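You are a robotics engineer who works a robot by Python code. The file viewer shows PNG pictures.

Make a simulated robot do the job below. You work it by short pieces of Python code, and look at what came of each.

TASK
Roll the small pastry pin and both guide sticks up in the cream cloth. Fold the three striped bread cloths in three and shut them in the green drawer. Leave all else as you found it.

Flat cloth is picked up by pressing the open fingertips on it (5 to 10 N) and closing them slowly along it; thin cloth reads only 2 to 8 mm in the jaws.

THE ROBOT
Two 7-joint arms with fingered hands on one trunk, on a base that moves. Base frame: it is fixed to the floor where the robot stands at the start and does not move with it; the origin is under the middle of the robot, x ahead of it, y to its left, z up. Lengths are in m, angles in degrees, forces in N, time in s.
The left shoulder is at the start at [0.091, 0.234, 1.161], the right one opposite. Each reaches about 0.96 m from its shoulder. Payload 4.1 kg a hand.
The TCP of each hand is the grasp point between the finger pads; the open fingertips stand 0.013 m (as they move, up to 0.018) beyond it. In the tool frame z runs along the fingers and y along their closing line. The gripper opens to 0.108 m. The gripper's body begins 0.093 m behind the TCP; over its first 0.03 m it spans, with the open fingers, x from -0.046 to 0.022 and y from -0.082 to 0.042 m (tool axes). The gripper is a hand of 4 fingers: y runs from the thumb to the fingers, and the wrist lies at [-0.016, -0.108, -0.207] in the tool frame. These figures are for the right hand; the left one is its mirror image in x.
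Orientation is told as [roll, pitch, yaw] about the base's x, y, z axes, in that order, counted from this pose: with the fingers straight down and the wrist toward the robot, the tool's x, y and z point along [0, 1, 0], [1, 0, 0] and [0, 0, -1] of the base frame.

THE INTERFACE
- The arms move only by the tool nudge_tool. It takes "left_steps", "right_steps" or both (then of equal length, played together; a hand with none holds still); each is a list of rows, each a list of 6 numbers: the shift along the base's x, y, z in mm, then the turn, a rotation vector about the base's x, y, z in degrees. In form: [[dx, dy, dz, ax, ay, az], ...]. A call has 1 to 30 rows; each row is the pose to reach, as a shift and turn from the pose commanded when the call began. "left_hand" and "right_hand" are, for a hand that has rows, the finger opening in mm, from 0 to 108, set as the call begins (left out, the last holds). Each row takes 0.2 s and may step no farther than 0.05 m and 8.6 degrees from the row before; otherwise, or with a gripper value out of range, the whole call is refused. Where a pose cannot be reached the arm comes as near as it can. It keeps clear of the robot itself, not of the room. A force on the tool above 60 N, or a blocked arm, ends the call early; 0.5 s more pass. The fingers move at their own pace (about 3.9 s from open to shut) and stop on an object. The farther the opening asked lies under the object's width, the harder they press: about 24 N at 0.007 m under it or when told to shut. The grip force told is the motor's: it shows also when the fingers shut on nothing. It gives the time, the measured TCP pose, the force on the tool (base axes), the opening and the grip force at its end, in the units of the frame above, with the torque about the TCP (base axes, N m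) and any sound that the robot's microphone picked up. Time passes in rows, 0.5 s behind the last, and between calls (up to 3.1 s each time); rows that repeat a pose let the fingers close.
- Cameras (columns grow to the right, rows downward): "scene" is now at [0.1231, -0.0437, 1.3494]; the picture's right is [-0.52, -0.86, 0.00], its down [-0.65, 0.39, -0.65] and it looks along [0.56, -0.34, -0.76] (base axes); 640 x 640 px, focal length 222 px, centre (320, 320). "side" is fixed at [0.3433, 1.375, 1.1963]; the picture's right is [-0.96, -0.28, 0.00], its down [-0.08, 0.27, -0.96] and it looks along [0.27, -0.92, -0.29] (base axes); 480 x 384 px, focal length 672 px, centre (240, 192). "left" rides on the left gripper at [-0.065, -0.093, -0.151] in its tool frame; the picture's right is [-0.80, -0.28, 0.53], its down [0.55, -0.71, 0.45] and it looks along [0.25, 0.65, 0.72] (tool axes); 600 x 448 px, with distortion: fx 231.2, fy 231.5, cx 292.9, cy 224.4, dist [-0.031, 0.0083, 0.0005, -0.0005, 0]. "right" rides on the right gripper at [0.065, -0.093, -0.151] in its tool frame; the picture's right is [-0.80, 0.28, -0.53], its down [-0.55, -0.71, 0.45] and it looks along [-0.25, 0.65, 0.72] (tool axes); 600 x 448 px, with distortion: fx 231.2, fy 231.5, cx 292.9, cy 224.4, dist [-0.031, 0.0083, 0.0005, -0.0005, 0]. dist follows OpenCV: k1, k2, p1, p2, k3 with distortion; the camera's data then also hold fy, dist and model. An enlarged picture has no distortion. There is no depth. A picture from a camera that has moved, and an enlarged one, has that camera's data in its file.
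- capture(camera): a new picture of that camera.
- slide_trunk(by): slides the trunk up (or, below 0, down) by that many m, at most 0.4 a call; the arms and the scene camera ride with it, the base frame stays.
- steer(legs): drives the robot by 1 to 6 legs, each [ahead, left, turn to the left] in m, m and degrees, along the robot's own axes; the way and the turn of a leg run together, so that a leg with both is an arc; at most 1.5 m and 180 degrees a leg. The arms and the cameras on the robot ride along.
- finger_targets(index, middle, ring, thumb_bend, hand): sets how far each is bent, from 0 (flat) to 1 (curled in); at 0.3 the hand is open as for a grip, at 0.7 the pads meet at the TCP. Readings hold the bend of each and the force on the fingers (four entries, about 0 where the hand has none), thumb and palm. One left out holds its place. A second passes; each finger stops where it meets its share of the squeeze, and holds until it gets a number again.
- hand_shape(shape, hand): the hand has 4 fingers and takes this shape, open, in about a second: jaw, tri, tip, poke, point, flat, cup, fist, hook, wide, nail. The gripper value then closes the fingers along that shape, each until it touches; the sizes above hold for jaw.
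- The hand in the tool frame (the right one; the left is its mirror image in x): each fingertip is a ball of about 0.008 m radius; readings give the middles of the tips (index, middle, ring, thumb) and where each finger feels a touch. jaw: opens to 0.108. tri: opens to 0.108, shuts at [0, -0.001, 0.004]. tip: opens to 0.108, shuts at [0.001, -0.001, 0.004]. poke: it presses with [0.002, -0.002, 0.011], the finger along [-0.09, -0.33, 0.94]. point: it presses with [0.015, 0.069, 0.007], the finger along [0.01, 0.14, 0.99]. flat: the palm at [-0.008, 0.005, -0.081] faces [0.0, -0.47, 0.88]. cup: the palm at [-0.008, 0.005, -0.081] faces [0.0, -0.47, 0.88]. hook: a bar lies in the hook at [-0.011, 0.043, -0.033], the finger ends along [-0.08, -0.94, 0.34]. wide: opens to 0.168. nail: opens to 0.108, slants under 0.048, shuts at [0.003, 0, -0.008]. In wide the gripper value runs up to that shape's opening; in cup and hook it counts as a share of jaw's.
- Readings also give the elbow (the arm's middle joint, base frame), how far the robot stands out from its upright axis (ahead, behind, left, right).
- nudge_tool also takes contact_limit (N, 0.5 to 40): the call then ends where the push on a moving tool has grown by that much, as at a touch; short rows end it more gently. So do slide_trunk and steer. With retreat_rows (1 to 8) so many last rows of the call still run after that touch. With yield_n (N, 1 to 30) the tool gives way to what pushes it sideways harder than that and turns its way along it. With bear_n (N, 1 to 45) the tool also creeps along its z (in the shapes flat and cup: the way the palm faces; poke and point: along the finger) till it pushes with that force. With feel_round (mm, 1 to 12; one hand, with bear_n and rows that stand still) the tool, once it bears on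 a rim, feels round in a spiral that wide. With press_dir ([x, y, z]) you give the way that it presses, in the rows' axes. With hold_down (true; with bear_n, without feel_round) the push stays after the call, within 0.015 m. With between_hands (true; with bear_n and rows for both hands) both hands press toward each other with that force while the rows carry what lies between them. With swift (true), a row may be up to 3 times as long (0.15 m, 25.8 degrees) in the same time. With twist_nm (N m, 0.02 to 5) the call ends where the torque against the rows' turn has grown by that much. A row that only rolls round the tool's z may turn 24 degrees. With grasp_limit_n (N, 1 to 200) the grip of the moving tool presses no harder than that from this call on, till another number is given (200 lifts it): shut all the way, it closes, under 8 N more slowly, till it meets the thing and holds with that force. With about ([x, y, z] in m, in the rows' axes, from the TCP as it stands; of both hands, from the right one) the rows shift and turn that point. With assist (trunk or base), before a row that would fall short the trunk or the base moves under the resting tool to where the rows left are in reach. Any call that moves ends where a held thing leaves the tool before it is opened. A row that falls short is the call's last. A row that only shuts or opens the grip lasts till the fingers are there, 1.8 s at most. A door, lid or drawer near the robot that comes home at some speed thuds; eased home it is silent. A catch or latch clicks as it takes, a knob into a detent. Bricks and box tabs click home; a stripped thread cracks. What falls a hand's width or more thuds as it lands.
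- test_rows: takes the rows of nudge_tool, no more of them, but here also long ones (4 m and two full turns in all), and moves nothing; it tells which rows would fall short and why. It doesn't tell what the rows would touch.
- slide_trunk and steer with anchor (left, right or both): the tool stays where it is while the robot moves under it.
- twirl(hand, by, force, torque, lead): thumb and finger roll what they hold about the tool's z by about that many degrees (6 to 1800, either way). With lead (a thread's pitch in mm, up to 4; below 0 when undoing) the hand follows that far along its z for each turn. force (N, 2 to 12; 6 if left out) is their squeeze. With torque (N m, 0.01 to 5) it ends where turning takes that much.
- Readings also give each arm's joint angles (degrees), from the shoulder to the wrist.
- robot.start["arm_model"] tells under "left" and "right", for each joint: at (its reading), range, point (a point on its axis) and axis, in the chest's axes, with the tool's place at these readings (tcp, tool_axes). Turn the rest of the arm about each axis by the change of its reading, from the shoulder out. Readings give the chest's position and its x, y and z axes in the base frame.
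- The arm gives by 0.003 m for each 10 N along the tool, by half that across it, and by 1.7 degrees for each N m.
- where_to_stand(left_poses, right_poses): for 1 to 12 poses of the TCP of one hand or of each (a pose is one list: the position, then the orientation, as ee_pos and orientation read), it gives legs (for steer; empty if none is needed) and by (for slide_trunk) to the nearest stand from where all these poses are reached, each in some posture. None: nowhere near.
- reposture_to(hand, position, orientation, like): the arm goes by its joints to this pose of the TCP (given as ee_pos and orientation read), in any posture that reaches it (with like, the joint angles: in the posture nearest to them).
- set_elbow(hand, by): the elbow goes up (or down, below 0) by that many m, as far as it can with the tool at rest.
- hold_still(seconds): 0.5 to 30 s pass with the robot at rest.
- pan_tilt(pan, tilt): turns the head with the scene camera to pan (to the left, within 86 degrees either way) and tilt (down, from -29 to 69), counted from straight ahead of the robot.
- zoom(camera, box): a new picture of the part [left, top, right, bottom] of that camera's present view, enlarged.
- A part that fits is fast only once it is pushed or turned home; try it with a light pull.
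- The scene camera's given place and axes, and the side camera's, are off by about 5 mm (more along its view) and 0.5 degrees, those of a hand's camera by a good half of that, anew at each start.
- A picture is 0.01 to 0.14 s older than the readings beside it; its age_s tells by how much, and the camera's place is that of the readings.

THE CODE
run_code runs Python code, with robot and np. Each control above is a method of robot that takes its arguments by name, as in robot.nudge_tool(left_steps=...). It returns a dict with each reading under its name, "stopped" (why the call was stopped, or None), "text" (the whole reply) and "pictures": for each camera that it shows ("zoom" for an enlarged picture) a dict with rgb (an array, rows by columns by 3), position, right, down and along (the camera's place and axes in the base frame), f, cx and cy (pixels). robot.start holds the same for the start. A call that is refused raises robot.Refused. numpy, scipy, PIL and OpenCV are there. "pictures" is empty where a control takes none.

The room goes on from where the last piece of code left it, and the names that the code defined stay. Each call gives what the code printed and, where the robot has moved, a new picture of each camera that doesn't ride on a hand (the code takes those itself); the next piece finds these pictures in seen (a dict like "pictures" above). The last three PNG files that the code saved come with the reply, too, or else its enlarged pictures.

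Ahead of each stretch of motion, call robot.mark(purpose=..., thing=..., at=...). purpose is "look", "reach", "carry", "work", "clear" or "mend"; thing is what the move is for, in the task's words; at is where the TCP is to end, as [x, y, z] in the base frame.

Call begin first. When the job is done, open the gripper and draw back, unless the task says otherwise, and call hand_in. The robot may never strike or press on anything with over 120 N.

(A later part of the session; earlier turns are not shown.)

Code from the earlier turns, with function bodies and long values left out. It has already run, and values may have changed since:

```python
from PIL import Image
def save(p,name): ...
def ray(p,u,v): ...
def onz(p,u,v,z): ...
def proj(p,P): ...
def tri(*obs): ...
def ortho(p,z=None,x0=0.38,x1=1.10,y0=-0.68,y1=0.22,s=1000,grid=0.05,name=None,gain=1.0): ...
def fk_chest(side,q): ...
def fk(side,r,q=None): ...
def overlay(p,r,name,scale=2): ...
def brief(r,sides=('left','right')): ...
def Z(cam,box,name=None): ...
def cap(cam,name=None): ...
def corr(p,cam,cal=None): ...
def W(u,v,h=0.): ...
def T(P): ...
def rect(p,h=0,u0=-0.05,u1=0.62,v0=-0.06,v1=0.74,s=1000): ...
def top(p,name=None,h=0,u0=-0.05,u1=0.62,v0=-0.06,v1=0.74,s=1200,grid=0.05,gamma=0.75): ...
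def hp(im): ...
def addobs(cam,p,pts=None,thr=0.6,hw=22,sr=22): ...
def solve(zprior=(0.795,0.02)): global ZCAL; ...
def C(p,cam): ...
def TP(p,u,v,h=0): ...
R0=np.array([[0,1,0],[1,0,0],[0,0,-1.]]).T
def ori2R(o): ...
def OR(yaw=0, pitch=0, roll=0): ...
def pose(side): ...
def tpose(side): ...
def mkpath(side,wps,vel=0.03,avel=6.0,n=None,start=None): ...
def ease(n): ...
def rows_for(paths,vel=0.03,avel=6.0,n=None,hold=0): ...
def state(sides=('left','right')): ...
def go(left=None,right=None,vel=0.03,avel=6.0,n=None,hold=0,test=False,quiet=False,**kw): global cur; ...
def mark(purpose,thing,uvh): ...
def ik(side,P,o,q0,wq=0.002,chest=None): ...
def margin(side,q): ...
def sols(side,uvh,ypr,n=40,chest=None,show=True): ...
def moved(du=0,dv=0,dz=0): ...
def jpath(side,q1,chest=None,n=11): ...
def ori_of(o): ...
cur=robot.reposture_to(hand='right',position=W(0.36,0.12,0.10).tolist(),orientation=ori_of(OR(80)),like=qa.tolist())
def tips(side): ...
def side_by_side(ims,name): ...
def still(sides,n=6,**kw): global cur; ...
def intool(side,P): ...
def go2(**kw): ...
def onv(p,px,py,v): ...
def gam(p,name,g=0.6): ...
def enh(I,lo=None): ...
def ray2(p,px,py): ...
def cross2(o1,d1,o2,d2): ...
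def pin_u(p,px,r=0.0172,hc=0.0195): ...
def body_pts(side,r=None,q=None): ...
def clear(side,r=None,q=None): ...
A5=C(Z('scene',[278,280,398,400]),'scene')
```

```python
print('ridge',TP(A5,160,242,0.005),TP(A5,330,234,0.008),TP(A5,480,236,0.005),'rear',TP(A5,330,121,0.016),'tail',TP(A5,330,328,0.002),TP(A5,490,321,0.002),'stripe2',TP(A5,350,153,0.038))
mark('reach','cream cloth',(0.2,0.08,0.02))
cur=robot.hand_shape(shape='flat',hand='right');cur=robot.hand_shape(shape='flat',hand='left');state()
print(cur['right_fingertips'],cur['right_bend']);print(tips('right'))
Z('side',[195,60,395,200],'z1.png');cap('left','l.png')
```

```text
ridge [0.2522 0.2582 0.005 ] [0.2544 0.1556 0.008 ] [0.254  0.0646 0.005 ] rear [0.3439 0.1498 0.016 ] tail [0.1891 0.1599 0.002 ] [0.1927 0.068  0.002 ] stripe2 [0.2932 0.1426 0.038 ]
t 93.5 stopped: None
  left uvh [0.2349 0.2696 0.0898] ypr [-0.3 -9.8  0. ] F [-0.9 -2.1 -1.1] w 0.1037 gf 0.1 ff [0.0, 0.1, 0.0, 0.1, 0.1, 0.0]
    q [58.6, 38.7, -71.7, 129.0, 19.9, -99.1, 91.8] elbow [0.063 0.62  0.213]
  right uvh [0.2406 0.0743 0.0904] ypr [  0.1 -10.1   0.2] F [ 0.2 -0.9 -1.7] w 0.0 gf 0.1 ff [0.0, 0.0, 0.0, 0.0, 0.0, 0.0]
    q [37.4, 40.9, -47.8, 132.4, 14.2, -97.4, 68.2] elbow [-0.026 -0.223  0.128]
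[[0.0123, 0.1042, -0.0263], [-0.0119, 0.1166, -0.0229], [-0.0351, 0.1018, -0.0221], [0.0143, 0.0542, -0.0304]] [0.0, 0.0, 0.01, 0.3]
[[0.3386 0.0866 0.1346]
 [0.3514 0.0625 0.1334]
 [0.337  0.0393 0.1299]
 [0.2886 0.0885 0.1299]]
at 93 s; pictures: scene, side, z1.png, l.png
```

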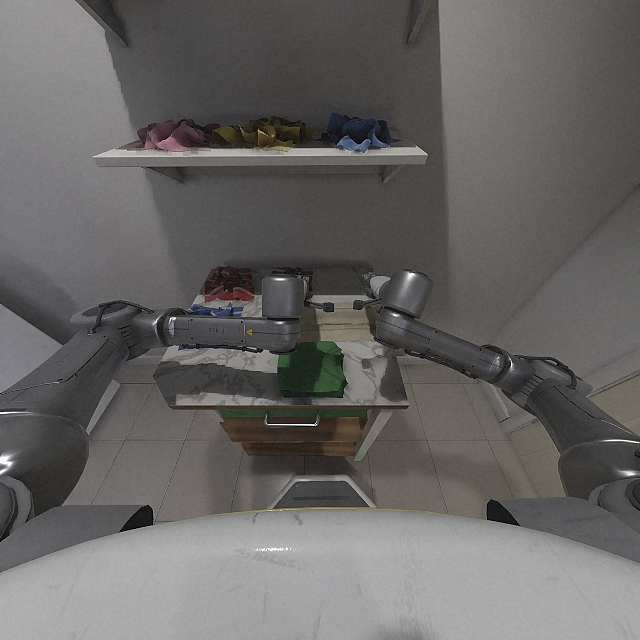

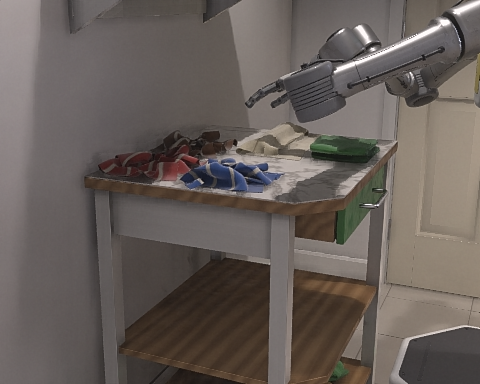

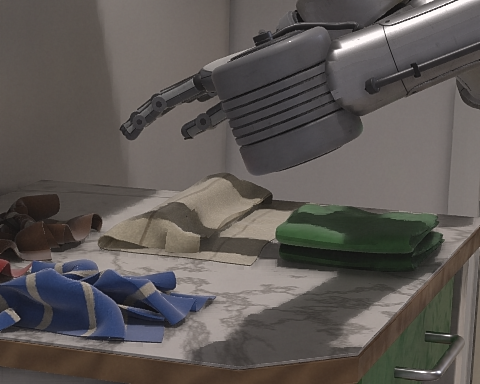

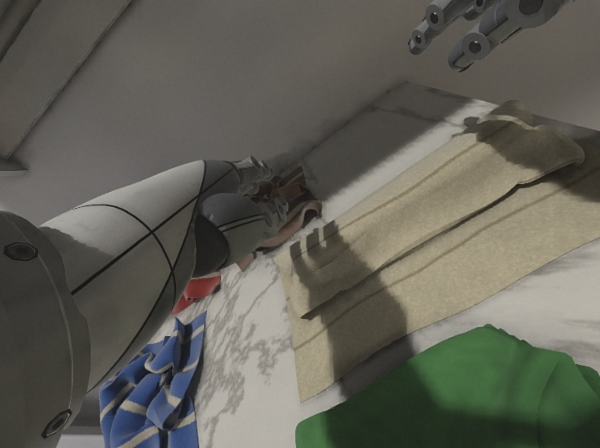

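```python
FT={s:np.array(cur[s+'_fingertips']) for s in('left','right')};print(FT['left'])
def at_tip(side,uvh,ypr,pt=None):
    # TCP waypoint that puts a tool point (default: middle fingertip of the flat hand) at uvh
    pt=FT[side][1] if pt is None else np.array(pt)
    P=W(*uvh)-OR(*ypr).as_matrix()@R0@pt
    return tuple(T(P))+tuple(ypr)
def chk(side,wps,ch=None,q=None):
    ch=cur if ch is None else ch;q=np.array(cur[side+'_joint angles']) if q is None else q
    for w in wps:
        q,e=ik(side,W(*w[:3]),OR(*w[3:]),q,wq=0.004,chest=ch)
        print(np.round(w,3),'err %.2f'%e,q.round(),'m',margin(side,q).min().round(),'elb',T(fk(side,ch,q)[0][3]).round(2),end=' ');clear(side,ch,q)
    return q
for du,dz in((-0.15,0.05),(-0.18,0.12)):
    ch=moved(du,0,dz);print(du,dz)
    chk('right',[at_tip('right',(0.267,0.135,0.032),(10,15,0)),at_tip('right',(0.2,0.135,0.014),(10,15,0)),at_tip('right',(0.385,0.135,0.035),(10,-10,0)),at_tip('right',(0.19,0.135,0.046),(10,-10,0))],ch)
    chk('left',[at_tip('left',(0.33,0.17,0.028),(-65,25,0))],ch)
L7=C(Z('left',[280,130,600,370]),'left');gam(L7,'z2.png');A5=C(Z('scene',[298,290,378,370]),'scene');enh(Image.fromarray(A5['rgb'])).save('z3.png')
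```

```text
[[-0.0125  0.1016 -0.0236]
 [ 0.0129  0.1118 -0.0188]
 [ 0.0334  0.0984 -0.0186]
 [-0.0147  0.0512 -0.0287]]
-0.15 0.05
[ 0.148  0.126  0.04  10.    15.     0.   ] err 0.00 [ 46.  30. -48. 101.  38. -91.  51.] m 24.0 elb [-0.12 -0.14  0.18] right | wrist low [0.06 0.12 0.21] | fore low [ 0.02 -0.02  0.17] | cam low [0.1  0.2  0.19]
[ 0.081  0.126  0.022 10.    15.     0.   ] err 0.00 [ 39.  32. -50. 113.  34. -95.  56.] m 20.0 elb [-0.16 -0.17  0.15] right | wrist low [-0.01  0.11  0.19] | fore low [0.01 0.01 0.17] | cam low [0.04 0.16 0.17]
[ 2.74e-01  1.27e-01 -8.00e-03  1.00e+01 -1.00e+01  0.00e+00] err 0.00 [ 44.  26. -52.  81.  15. -57.  53.] m 49.0 elb [-0.13 -0.12  0.16] right | wrist low [0.12 0.09 0.11] | fore low [ 0.01 -0.    0.12] | cam low [0.13 0.19 0.1 ]
[ 7.90e-02  1.27e-01  3.00e-03  1.00e+01 -1.00e+01  0.00e+00] err 0.00 [ 25.  33. -54. 119.   0. -77.  60.] m 25.0 elb [-0.24 -0.19  0.1 ] right | wrist low [-0.01  0.08  0.17] | fore low [-0.02 -0.    0.18]
[ 2.72e-01  2.64e-01  5.80e-02 -6.50e+01  2.50e+01  0.00e+00] err 0.04 [ 75.  11. -55.  40.  70. -79. -26.] m 34.0 elb [-0.03  0.42  0.31] left | wrist low [0.32 0.32 0.24] (under shelf top 0.33) | fore low [0.23 0.22 0.25] | elbow low [-0.    0.42  0.22] | upper low [-0.02  0.47  0.34] | cam low [0.19 0.24 0.21]
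-0.18 0.12
[ 0.148  0.126  0.04  10.    15.     0.   ] err 0.00 [ 45.  26. -51.  88.  35. -80.  47.] m 35.0 elb [-0.15 -0.12  0.24] right | wrist low [0.06 0.12 0.21] | fore low [-0.01 -0.01  0.19] | cam low [0.1  0.2  0.19]
[ 0.081  0.126  0.022 10.    15.     0.   ] err 0.00 [ 38.  29. -53. 101.  30. -84.  52.] m 31.0 elb [-0.19 -0.15  0.21] right | wrist low [-0.    0.12  0.19] | fore low [-0.01  0.01  0.19] | cam low [0.04 0.16 0.17]
[ 2.74e-01  1.27e-01 -8.00e-03  1.00e+01 -1.00e+01  0.00e+00] err 0.00 [ 45.  20. -54.  63.  13. -43.  52.] m 43.0 elb [-0.15 -0.08  0.22] right | wrist low [0.12 0.09 0.11] | fore low [ 0.   -0.01  0.14] | cam low [0.13 0.19 0.1 ]
[ 7.90e-02  1.27e-01  3.00e-03  1.00e+01 -1.00e+01  0.00e+00] err 0.00 [ 23.  29. -54. 105.  -3. -65.  59.] m 39.0 elb [-0.28 -0.17  0.16] right | wrist low [-0.01  0.08  0.17] | fore low [0.   0.07 0.19]
[ 2.72e-01  2.64e-01  5.80e-02 -6.50e+01  2.50e+01  0.00e+00] err 2.14 [ 78.   4. -73.  21.  88. -62. -36.] m 19.0 elb [-0.07  0.37  0.38] left | wrist low [0.28 0.33 0.24] (under shelf top 0.33) | fore low [0.2  0.23 0.25] | elbow low [-0.02  0.37  0.33] | cam low [0.17 0.24 0.21]
at 93 s; pictures: z2.png, z3.png
```

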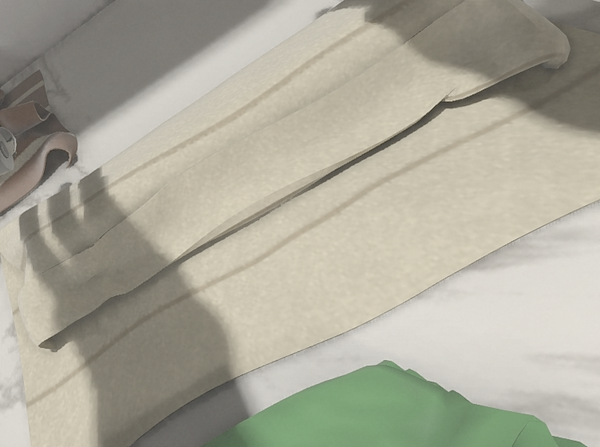

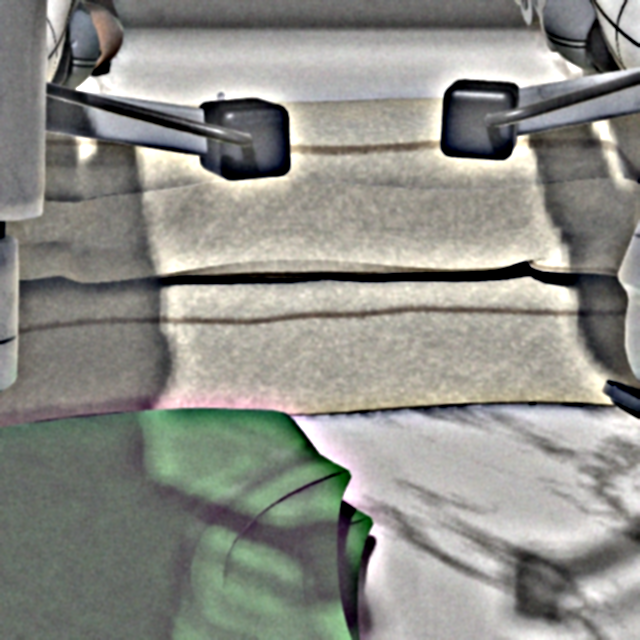

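```python
for h in(0.025,0.03,0.035,0.04): print(h,TP(A5,380,185,h),TP(A5,380,149,h))
mark('reach','cream cloth',(0.15,0.126,0.06))
cur=robot.steer(legs=[[-0.12,0,0]]);print(cur['stopped'],cur['robot x, y, heading']);state()
la=at_tip('left',(0.333,0.17,0.055),(-65,25,0));ra=at_tip('right',(0.268,0.135,0.06),(10,15,0))
go2(left=[(0.19,0.30,0.10,-30,8,0),la],right=[ra],avel=7)
clear('left');clear('right');print(tips('left'),tips('right'))
R7=C(Z('right',[100,100,420,340]),'right');gam(R7,'z2.png');L7=C(Z('left',[180,80,500,320]),'left');gam(L7,'z3.png');Z('side',[215,85,345,185],'z1.png')
```

```text
0.025 [0.2857 0.1361 0.025 ] [0.3062 0.1343 0.025 ]
0.03 [0.281 0.137 0.03 ] [0.3013 0.1352 0.03  ]
0.035 [0.2763 0.1378 0.035 ] [0.2964 0.136  0.035 ]
0.04 [0.2716 0.1386 0.04  ] [0.2915 0.1369 0.04  ]
None [0.0066, -0.2718, -5.8]
t 95.1 stopped: None
  left uvh [0.1144 0.2695 0.0907] ypr [-0.3 -9.9  0. ] F [ 0.9 -1.1 -1.2] w 0.1037 gf 0.0 ff [0.0, 0.0, 0.0, 0.0, 0.0, 0.1]
    q [58.6, 38.7, -71.7, 129.1, 19.8, -99.2, 91.9] elbow [-0.056  0.621  0.213]
  right uvh [0.1202 0.0744 0.0914] ypr [  0.1 -10.2   0.2] F [-0.1 -0.3 -2.1] w 0.0 gf 0.0 ff [0.0, 0.0, 0.1, 0.0, 0.0, 0.1]
    q [37.4, 40.9, -47.8, 132.5, 14.2, -97.4, 68.2] elbow [-0.146 -0.223  0.128]
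t 98.0 stopped: None
  left uvh [0.2763 0.2634 0.0848] ypr [-65.1  25.2  -0.1] F [ 1.1  0.  -0.4] w 0.1037 gf 0.1 ff [0.0, 0.0, 0.0, 0.1, 0.0, 0.1]
    q [81.7, 24.8, -68.6, 63.7, 85.8, -78.6, -11.4] elbow [0.009 0.489 0.326]
  right uvh [0.1496 0.126  0.0677] ypr [10.  15.1  0.1] F [-2.3 -1.5 -0.7] w 0.0 gf 0.2 ff [0.0, 0.1, 0.1, 0.1, 0.0, 0.0]
    q [49.7, 32.8, -44.3, 113.1, 44.6, -101.9, 56.8] elbow [-0.077 -0.158  0.161]
  >> ["left joints allow a turn about the tool's z of: [20.0, -70.0]", "right joints allow a turn about the tool's z of: [70.0, -160.0]"]
left | wrist low [0.32 0.32 0.27] (under shelf top 0.37) | fore low [0.1  0.42 0.27] | elbow low [0.05 0.53 0.24] | upper low [0.01 0.49 0.27] | cam low [0.19 0.24 0.24]
right | wrist low [0.06 0.11 0.24] | fore low [ 0.05 -0.02  0.18] | cam low [0.1  0.2  0.22]
[[0.3087 0.1617 0.0655]
 [0.3347 0.1664 0.0549]
 [0.3525 0.182  0.0632]
 [0.2893 0.2032 0.0895]] [[0.2533 0.1567 0.066 ]
 [0.2684 0.1348 0.0594]
 [0.2582 0.1094 0.0625]
 [0.2065 0.1505 0.083 ]]
at 98 s; pictures: scene, side, z2.png, z3.png, z1.png
```

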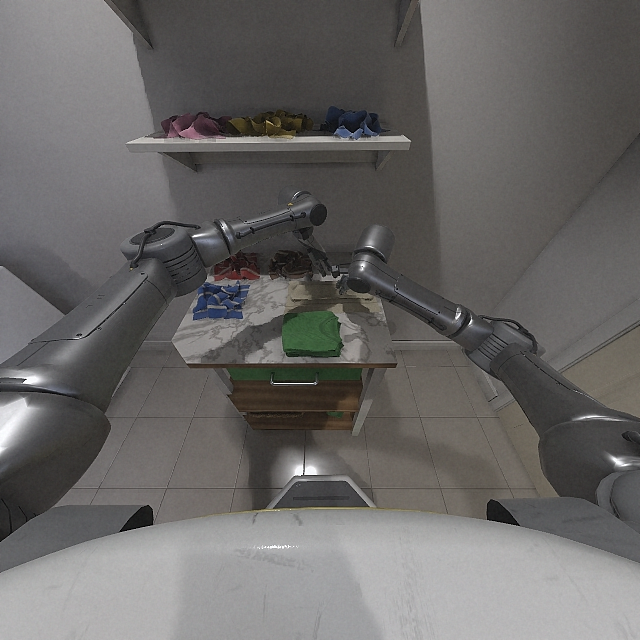

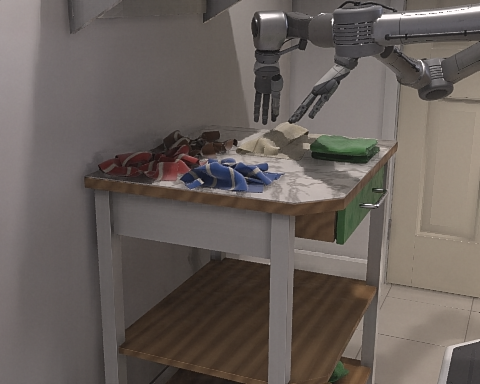

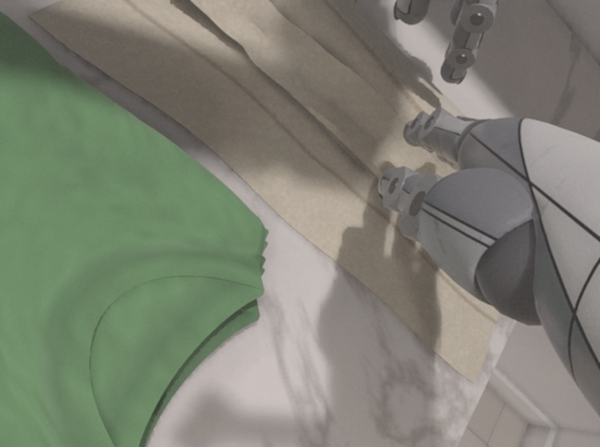

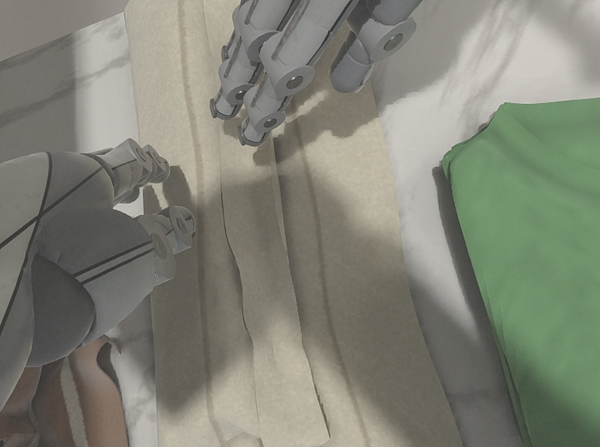

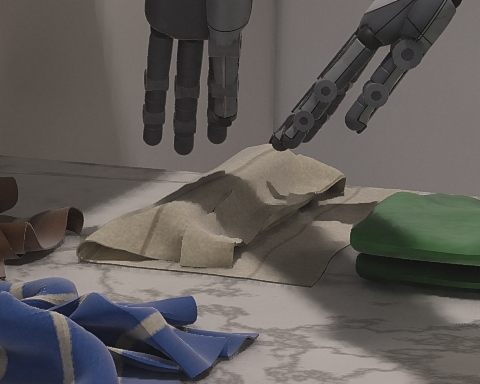

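```python
FT={s:np.array(cur[s+'_fingertips']) for s in('left','right')}
la=at_tip('left',(0.334,0.17,0.038),(-62,22,-16));lb=at_tip('left',(0.334,0.17,0.020),(-62,22,-16))
mark('work','cream cloth',lb)
go2(left=[la],vel=0.012,avel=5)
go(left=[lb],vel=0.004,contact_limit=5)
print(tips('left'));clear('left')
L7=C(Z('left',[100,60,420,300]),'left');gam(L7,'z3.png');Z('side',[215,95,345,185],'z1.png')
```

```text
t 99.9 stopped: None
  left uvh [0.2655 0.2617 0.0659] ypr [-62.   21.8 -16.2] F [-0.2 -1.2  0.3] w 0.1037 gf 0.2 ff [0.0, 0.1, 0.1, 0.0, 0.1, 0.0]
    q [78.9, 22.6, -62.5, 52.9, 94.8, -80.6, -11.7] elbow [0.007 0.482 0.307]
  >> ["left joints allow a turn about the tool's z of: [10.0, -110.0]"]
t 101.6 stopped: None
  left uvh [0.2668 0.2609 0.0495] ypr [-61.8  21.4 -15.6] F [0.2 1.  4.2] w 0.0 gf 0.0 ff [0.1, 0.1, 0.1, 0.0, 0.1, 0.0]
    q [77.7, 21.8, -62.6, 52.1, 93.7, -79.1, -12.6] elbow [0.006 0.479 0.298]
  >> ["left joints allow a turn about the tool's z of: [10.0, -110.0]"]
[[0.3133 0.1634 0.0391]
 [0.3347 0.1679 0.0255]
 [0.3513 0.1888 0.0255]
 [0.291  0.2051 0.0605]]
left | wrist low [0.35 0.35 0.21] | fore low [0.1  0.43 0.24] | elbow low [0.04 0.51 0.21] | upper low [-0.    0.48  0.24] | cam low [0.25 0.27 0.21]
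at 102 s; pictures: scene, side, z3.png, z1.png
```

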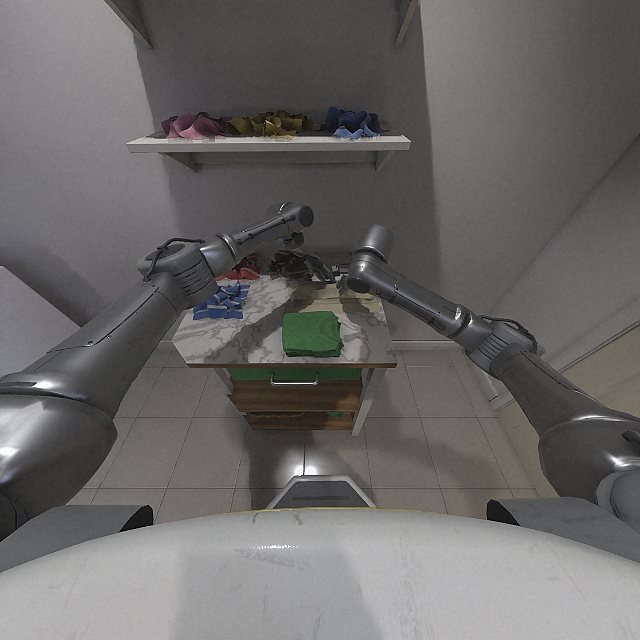

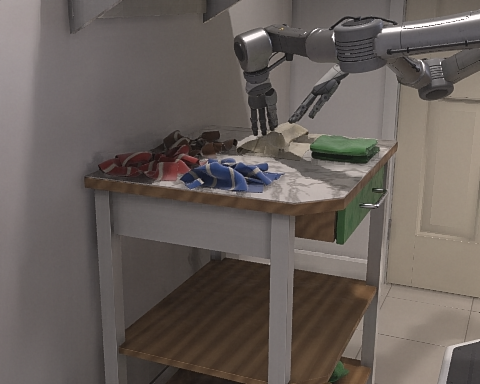

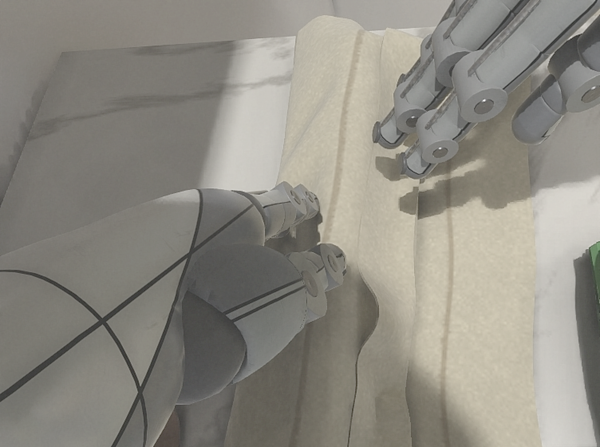

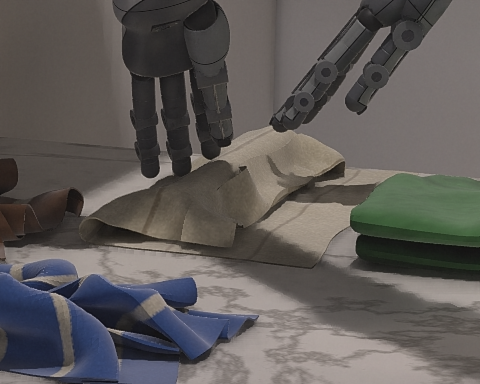

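```python
L7=C(Z('left',[220,60,460,240]),'left');gam(L7,'z3.png');R7=C(Z('right',[160,70,400,250]),'right');gam(R7,'z2.png')
print(T(L7['position']),T(R7['position']))
a=top(L7,h=0.03,u0=0.18,u1=0.36,v0=0.0,v1=0.30,s=3000,grid=0.02);b=top(R7,h=0.03,u0=0.18,u1=0.36,v0=0.0,v1=0.30,s=3000,grid=0.02)
I=Image.new('RGB',(a.size[0],a.size[1]*2));I.paste(enh(a),(0,0));I.paste(enh(b),(0,a.size[1]));I.save('o1.png')
```

```text
[0.23509318 0.2738635  0.23209358] [0.0906039  0.18116188 0.23824498]
at 102 s; pictures: z3.png, z2.png, o1.png
```

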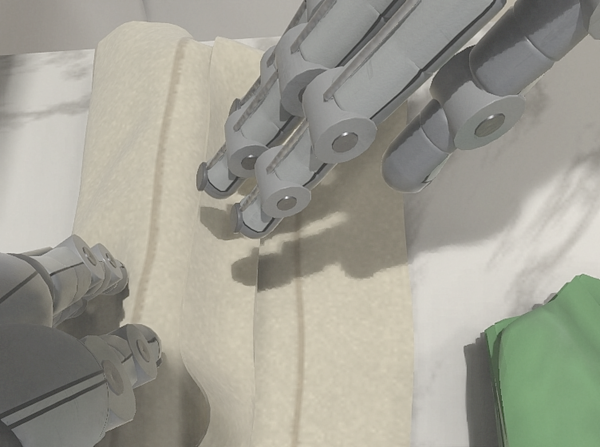

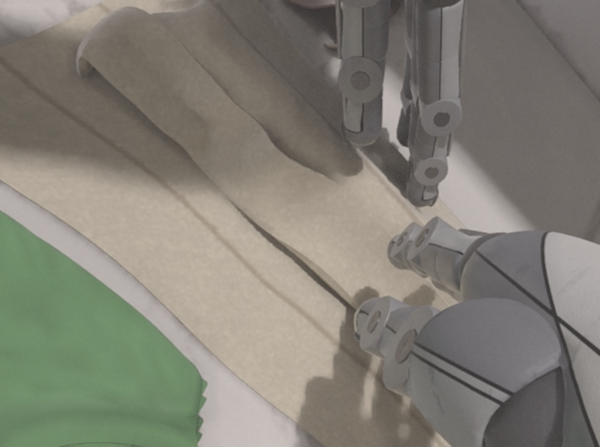

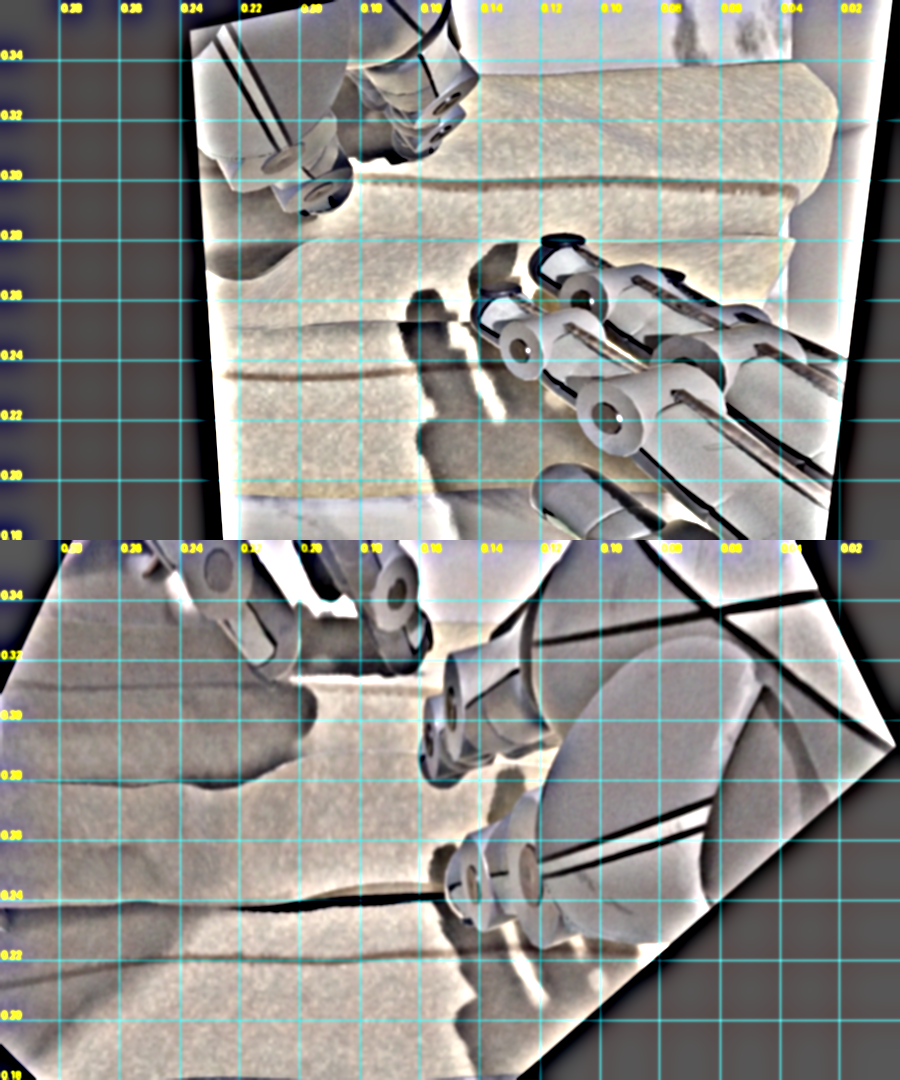

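```python
o=(8,25,0)
mark('work','cream cloth',at_tip('right',(0.212,0.14,0.012),o))
go2(right=[at_tip('right',(0.272,0.14,0.048),o),at_tip('right',(0.2745,0.14,0.0385),o)],vel=0.008,avel=4)
print(tips('right'))
go2(right=[at_tip('right',p,o) for p in((0.2687,0.14,0.029),(0.2665,0.14,0.0195),(0.261,0.14,0.0125),(0.245,0.14,0.0115))],vel=0.006)
print(tips('right'))
L7=C(Z('left',[200,40,500,400]),'left');gam(L7,'z3.png');Z('side',[215,95,345,185],'z1.png')
```

```text
t 103.4 stopped: None
  right uvh [0.159  0.1359 0.0668] ypr [ 8.2 25.1 -0.1] F [-0.6 -0.2  2.1] w 0.0 gf 0.1 ff [0.0, 0.0, 0.0, 0.1, 0.0, 0.0]
    q [58.0, 33.4, -49.6, 103.5, 57.9, -101.0, 59.6] elbow [-0.048 -0.147  0.207]
  >> ["right joints allow a turn about the tool's z of: [60.0, -120.0]"]
[[0.2617 0.1631 0.0464]
 [0.2748 0.1406 0.0381]
 [0.2645 0.1156 0.0437]
 [0.2183 0.1589 0.0713]]
t 105.7 stopped: None
  right uvh [0.1295 0.1357 0.0402] ypr [ 7.7 25.1  0. ] F [ 0.4 -0.7 -0.6] w 0.0 gf 0.1 ff [0.0, 0.1, 0.0, 0.0, 0.0, 0.0]
    q [53.8, 34.1, -50.9, 108.9, 55.1, -100.9, 62.9] elbow [-0.064 -0.158  0.184]
  >> ["right joints allow a turn about the tool's z of: [80.0, -140.0]"]
[[0.2324 0.1621 0.0198]
 [0.2453 0.1394 0.0115]
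 [0.2348 0.1146 0.017 ]
 [0.189  0.1582 0.0447]]
at 106 s; pictures: scene, side, z3.png, z1.png
```

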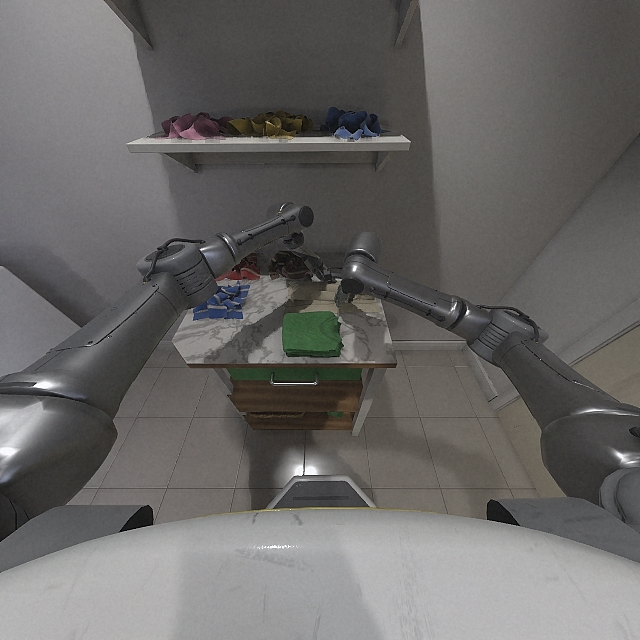

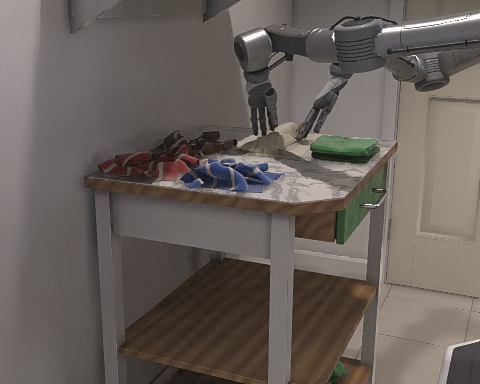

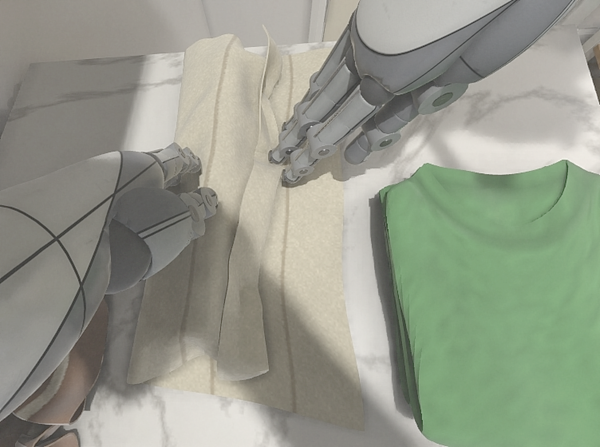

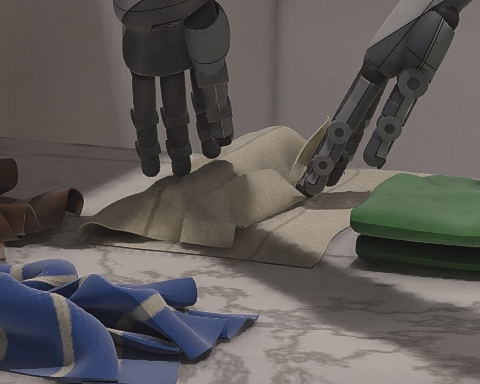

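```python
L7=C(Z('left',[270,70,410,260]),'left');gam(L7,'z3.png');R7=C(Z('right',[180,110,440,305]),'right');gam(R7,'z2.png');gam(Z('side',[255,115,325,171]),'z1.png')
```

```text
at 106 s; pictures: z3.png, z2.png, z1.png
```

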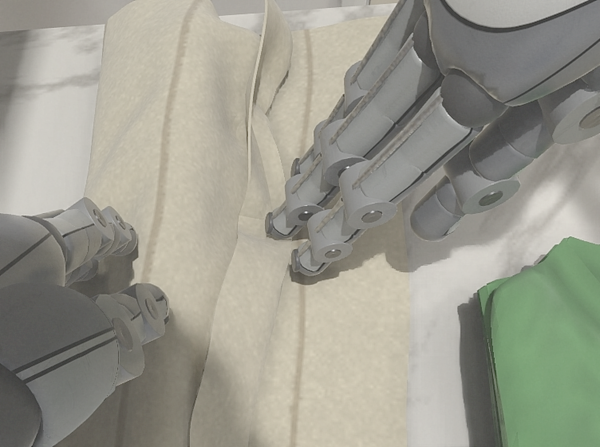

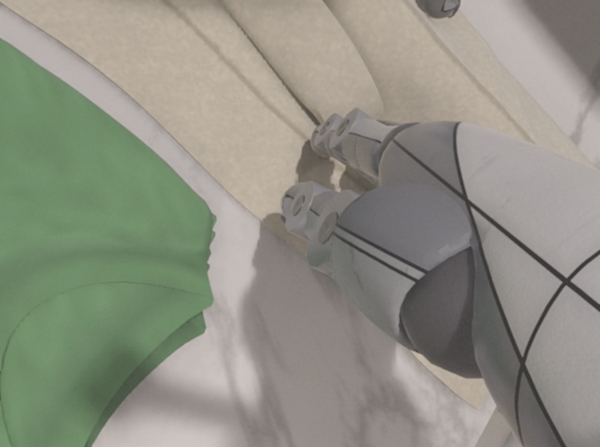

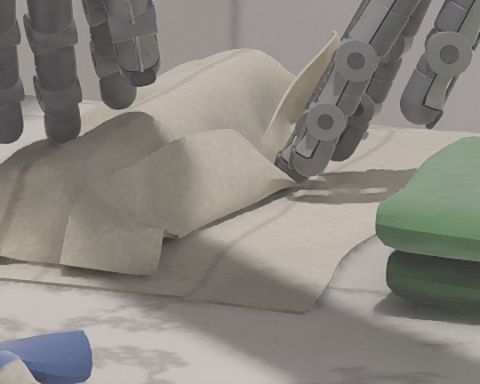

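```python
go2(right=[at_tip('right',p,o) for p in((0.243,0.14,0.009),(0.212,0.14,0.0085))],vel=0.006)
print(tips('right'))
L7=C(Z('left',[200,40,500,400]),'left');gam(L7,'z3.png');gam(Z('side',[235,115,335,185]),'z1.png')
```

```text
t 107.6 stopped: None
  right uvh [0.0959 0.1356 0.0374] ypr [ 8.2 24.5 -0. ] F [ 0.5 -0.6  0.6] w 0.0 gf 0.1 ff [0.0, 0.0, 0.1, 0.0, 0.2, 0.0]
    q [53.7, 37.6, -54.8, 116.3, 56.2, -99.5, 68.6] elbow [-0.07  -0.179  0.192]
  >> ["right joints allow a turn about the tool's z of: [100.0, -180.0]"]
[[0.1988 0.1628 0.0181]
 [0.2131 0.14   0.0111]
 [0.2017 0.1154 0.0153]
 [0.1552 0.1586 0.0426]]
at 108 s; pictures: scene, side, z3.png, z1.png
```

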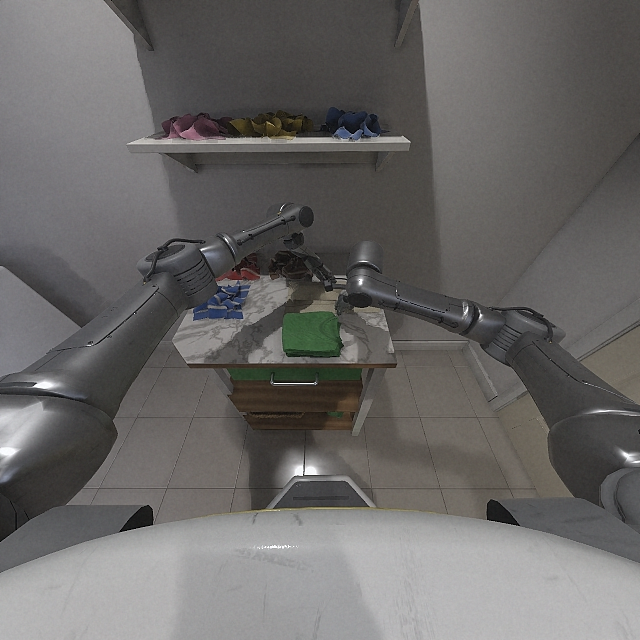

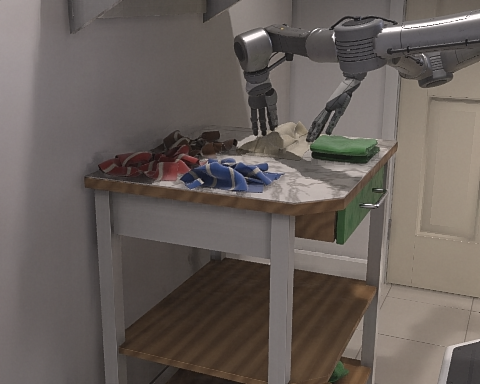

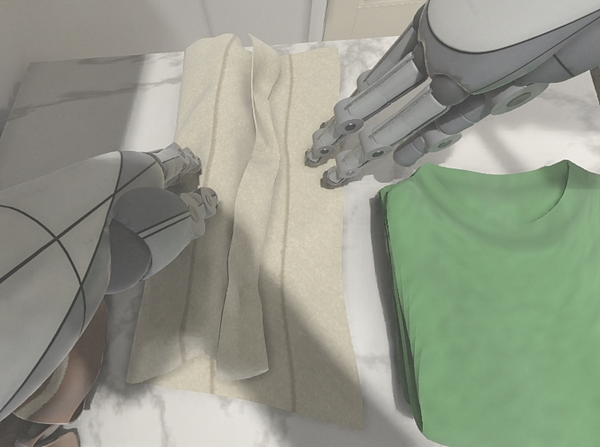

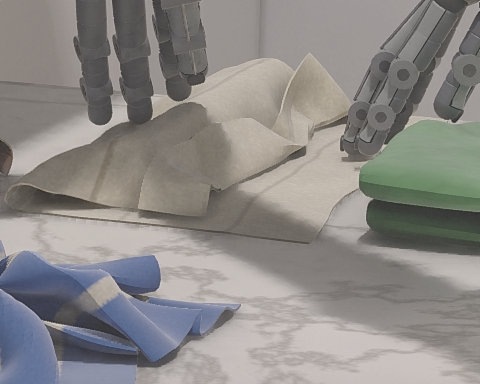

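```python
L7=C(Z('left',[150,20,390,400]),'left');R7=C(Z('right',[130,0,500,300]),'right');gam(R7,'z2.png')
D4=C(Z('side',[235,115,335,185]),'side')
print(T(L7['position']),T(R7['position']))
a=top(L7,h=0.03,u0=0.18,u1=0.36,v0=0.0,v1=0.35,s=2800,grid=0.02);b=top(R7,h=0.03,u0=0.18,u1=0.36,v0=0.0,v1=0.35,s=2800,grid=0.02)
I=Image.new('RGB',(a.size[0],a.size[1]*2));I.paste(enh(a),(0,0));I.paste(enh(b),(0,a.size[1]));I.save('o1.png')
print('right corner',onv(D4,310,53,0.03),'left arch',onv(D4,247,118,0.2),onv(D4,205,125,0.25))
```

```text
[0.23456046 0.27420194 0.23209853] [0.06712976 0.19683762 0.21344829]
right corner [0.2746 0.03   0.0473] left arch [0.2587 0.2    0.04  ] [0.2665 0.25   0.0448]
at 108 s; pictures: z2.png, o1.png
```

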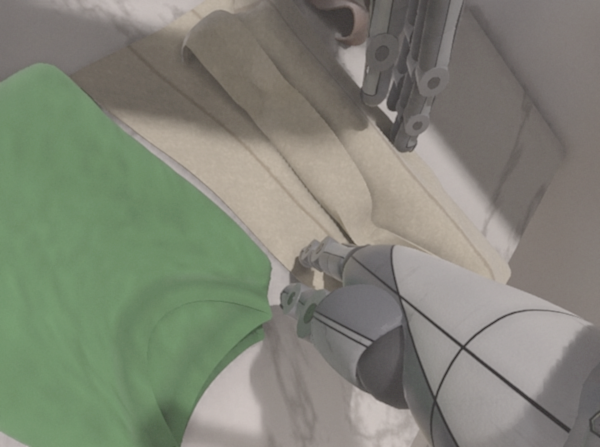

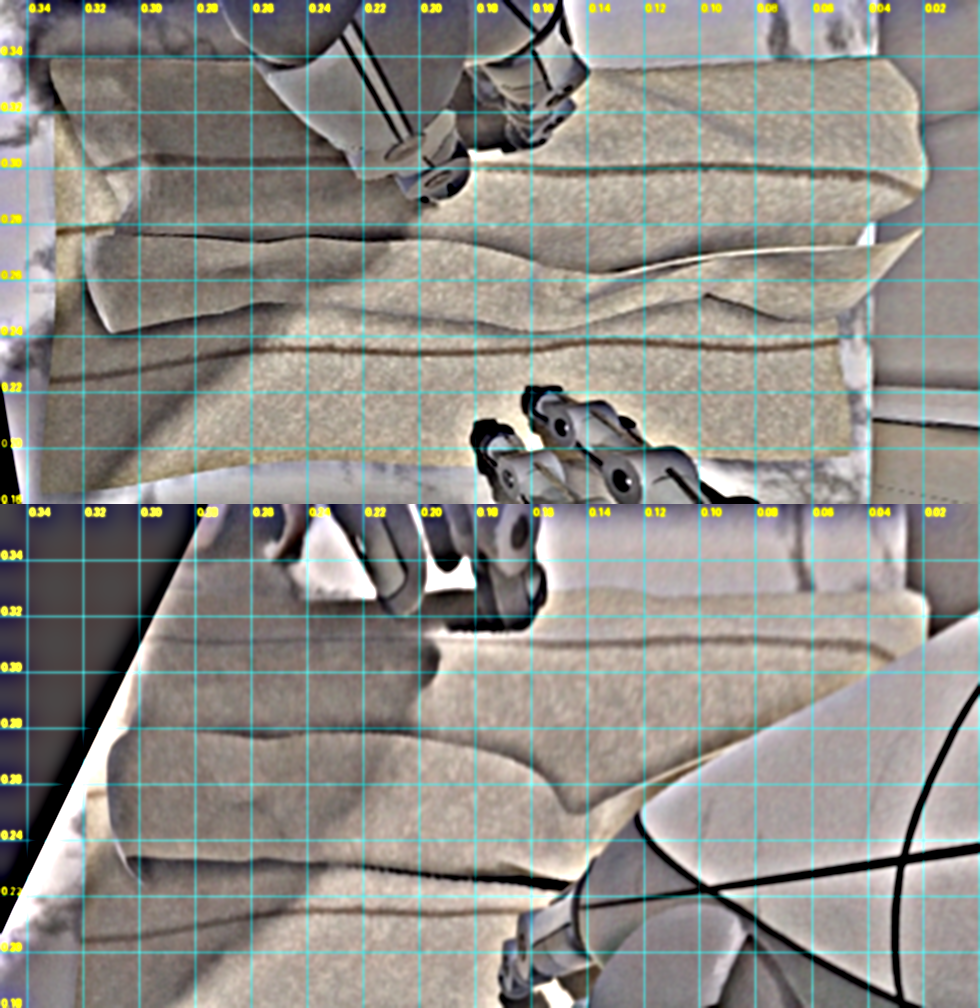

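```python
mark('clear','cream cloth',(0.16,0.52,0.15))
go2(left=[(0.265,0.275,0.085,-60,20,-14),(0.21,0.42,0.14,-30,8,-5),(0.16,0.52,0.15,-10,0,0)],right=[(0.10,0.125,0.07,8,25,0),(0.17,0.085,0.105,2,25,0)],vel=0.035,avel=7)
cur=robot.hand_shape(shape='jaw',hand='right');state(['right']);print(cur['right_fingertips'])
FT['right']=np.array(cur['right_fingertips']);IX=FT['right'][0]
o=(1,25,0)
mark('mend','cream cloth',at_tip('right',(0.25,0.33,0.016),o,IX))
go2(right=[at_tip('right',(0.283,0.085,0.052),o,IX)],vel=0.02);print(tips('right'))
R7=C(Z('right',[150,100,450,325]),'right');gam(R7,'z2.png');gam(Z('side',[235,105,335,185]),'z1.png');gam(Z('left',[400,120,600,320]),'z3.png')
```

```text
t 110.9 stopped: None
  left uvh [0.1591 0.5206 0.1473] ypr [-9.9  1.  -0.4] F [-0.3 -1.  -0.8] w 0.1037 gf 0.2 ff [0.1, 0.1, 0.1, 0.0, 0.0, 0.1]
    q [55.6, 77.5, -56.6, 125.2, 57.1, -64.3, 57.5] elbow [-0.19   0.796  0.348]
  right uvh [0.17   0.0848 0.105 ] ypr [ 2.  25.2  0.1] F [-0.9 -0.1  0.5] w 0.0 gf 0.0 ff [0.1, 0.0, 0.1, 0.1, 0.0, 0.0]
    q [62.4, 42.9, -51.3, 105.2, 66.0, -98.5, 64.1] elbow [-0.051 -0.195  0.257]
  >> ["left joints allow a turn about the tool's z of: [210.0, -120.0]", "right joints allow a turn about the tool's z of: [120.0, -120.0]"]
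t 111.8 stopped: None
  right uvh [0.1698 0.0849 0.105 ] ypr [ 2.1 25.2  0.1] F [-1.  -0.1  0.5] w 0.1079 gf 0.1 ff [0.0, 0.1, 0.0, 0.0, 0.1, 0.0]
    q [62.3, 42.9, -51.3, 105.3, 66.0, -98.5, 64.1] elbow [-0.051 -0.195  0.257]
[[0.009, 0.0625, 0.0033], [-0.0101, 0.063, 0.0042], [-0.0283, 0.0651, -0.0003], [-0.0068, -0.0581, 0.0027]]
t 113.3 stopped: None
  right uvh [0.2278 0.0755 0.0811] ypr [ 1.  25.2 -0. ] F [-0.4 -0.1  1.6] w 0.1058 gf 0.0 ff [0.1, 0.0, 0.1, 0.1, 0.0, 0.1]
    q [64.3, 39.0, -53.2, 90.7, 63.8, -93.5, 56.1] elbow [-0.037 -0.169  0.257]
  >> ["right joints allow a turn about the tool's z of: [100.0, -100.0]"]
[[0.2804 0.0846 0.0517]
 [0.2828 0.0666 0.0507]
 [0.2833 0.0487 0.0545]
 [0.1719 0.0675 0.1052]]
at 113 s; pictures: scene, side, z2.png, z1.png, z3.png
```

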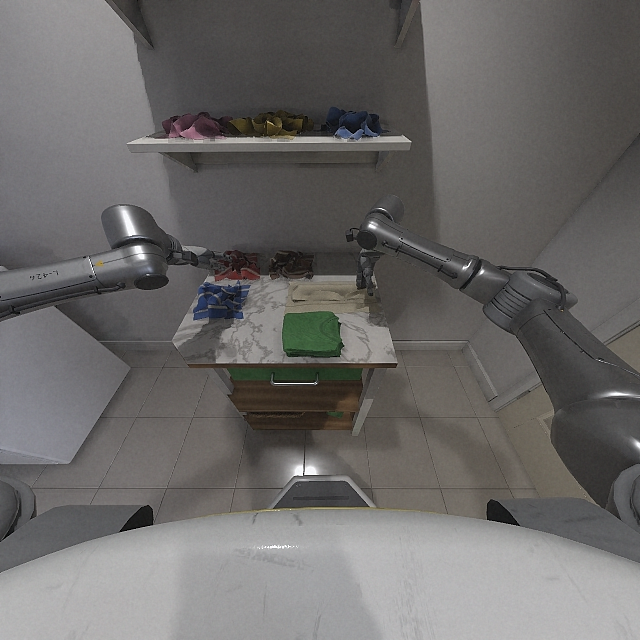

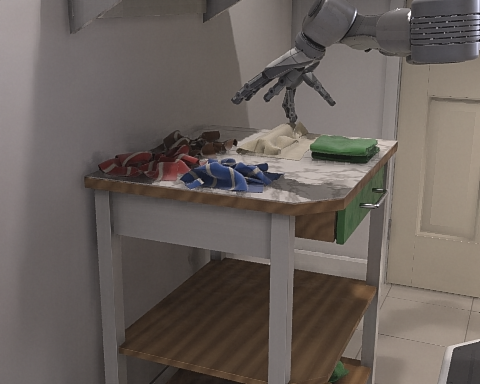

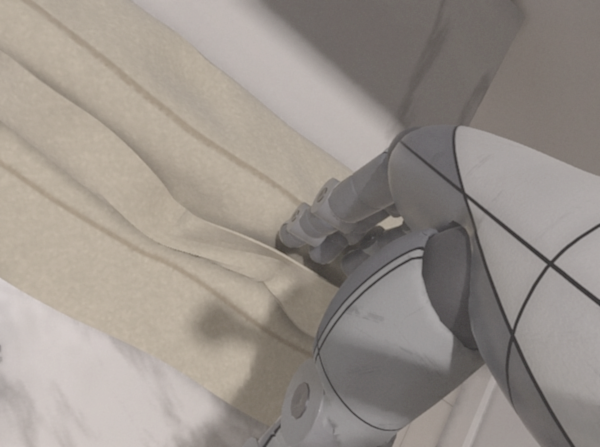

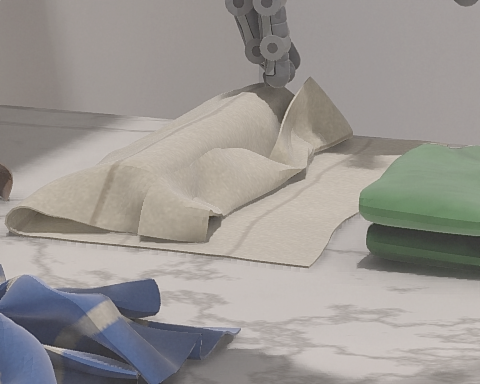

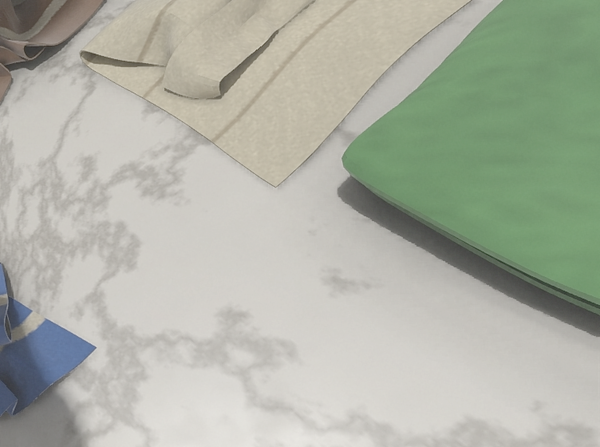

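```python
IX=np.array(cur['right_fingertips'][0])
go2(right=[at_tip('right',p,o,IX) for p in((0.276,0.085,0.040),(0.266,0.085,0.027),(0.25,0.088,0.016),(0.24,0.10,0.0145),(0.245,0.135,0.014),(0.247,0.17,0.014))],vel=0.01);print(tips('right'))
R7=C(Z('right',[150,100,450,325]),'right');gam(R7,'z2.png');gam(Z('side',[235,105,335,185]),'z1.png');gam(Z('left',[400,40,600,240]),'z3.png')
```

```text
t 116.6 stopped: None
  right uvh [0.1942 0.1609 0.0433] ypr [ 0.9 24.9 -0.1] F [-1.7 -1.8  0.6] w 0.1058 gf 0.1 ff [0.0, 0.1, 0.0, 0.0, 0.0, 0.0]
    q [63.1, 31.3, -57.5, 93.8, 58.6, -93.7, 65.9] elbow [-0.03  -0.124  0.229]
  >> ["right joints allow a turn about the tool's z of: [100.0, -110.0]"]
[[0.2469 0.1699 0.0141]
 [0.2483 0.1515 0.0137]
 [0.2498 0.134  0.0171]
 [0.1381 0.153  0.0671]]
at 117 s; pictures: scene, side, z2.png, z1.png, z3.png
```

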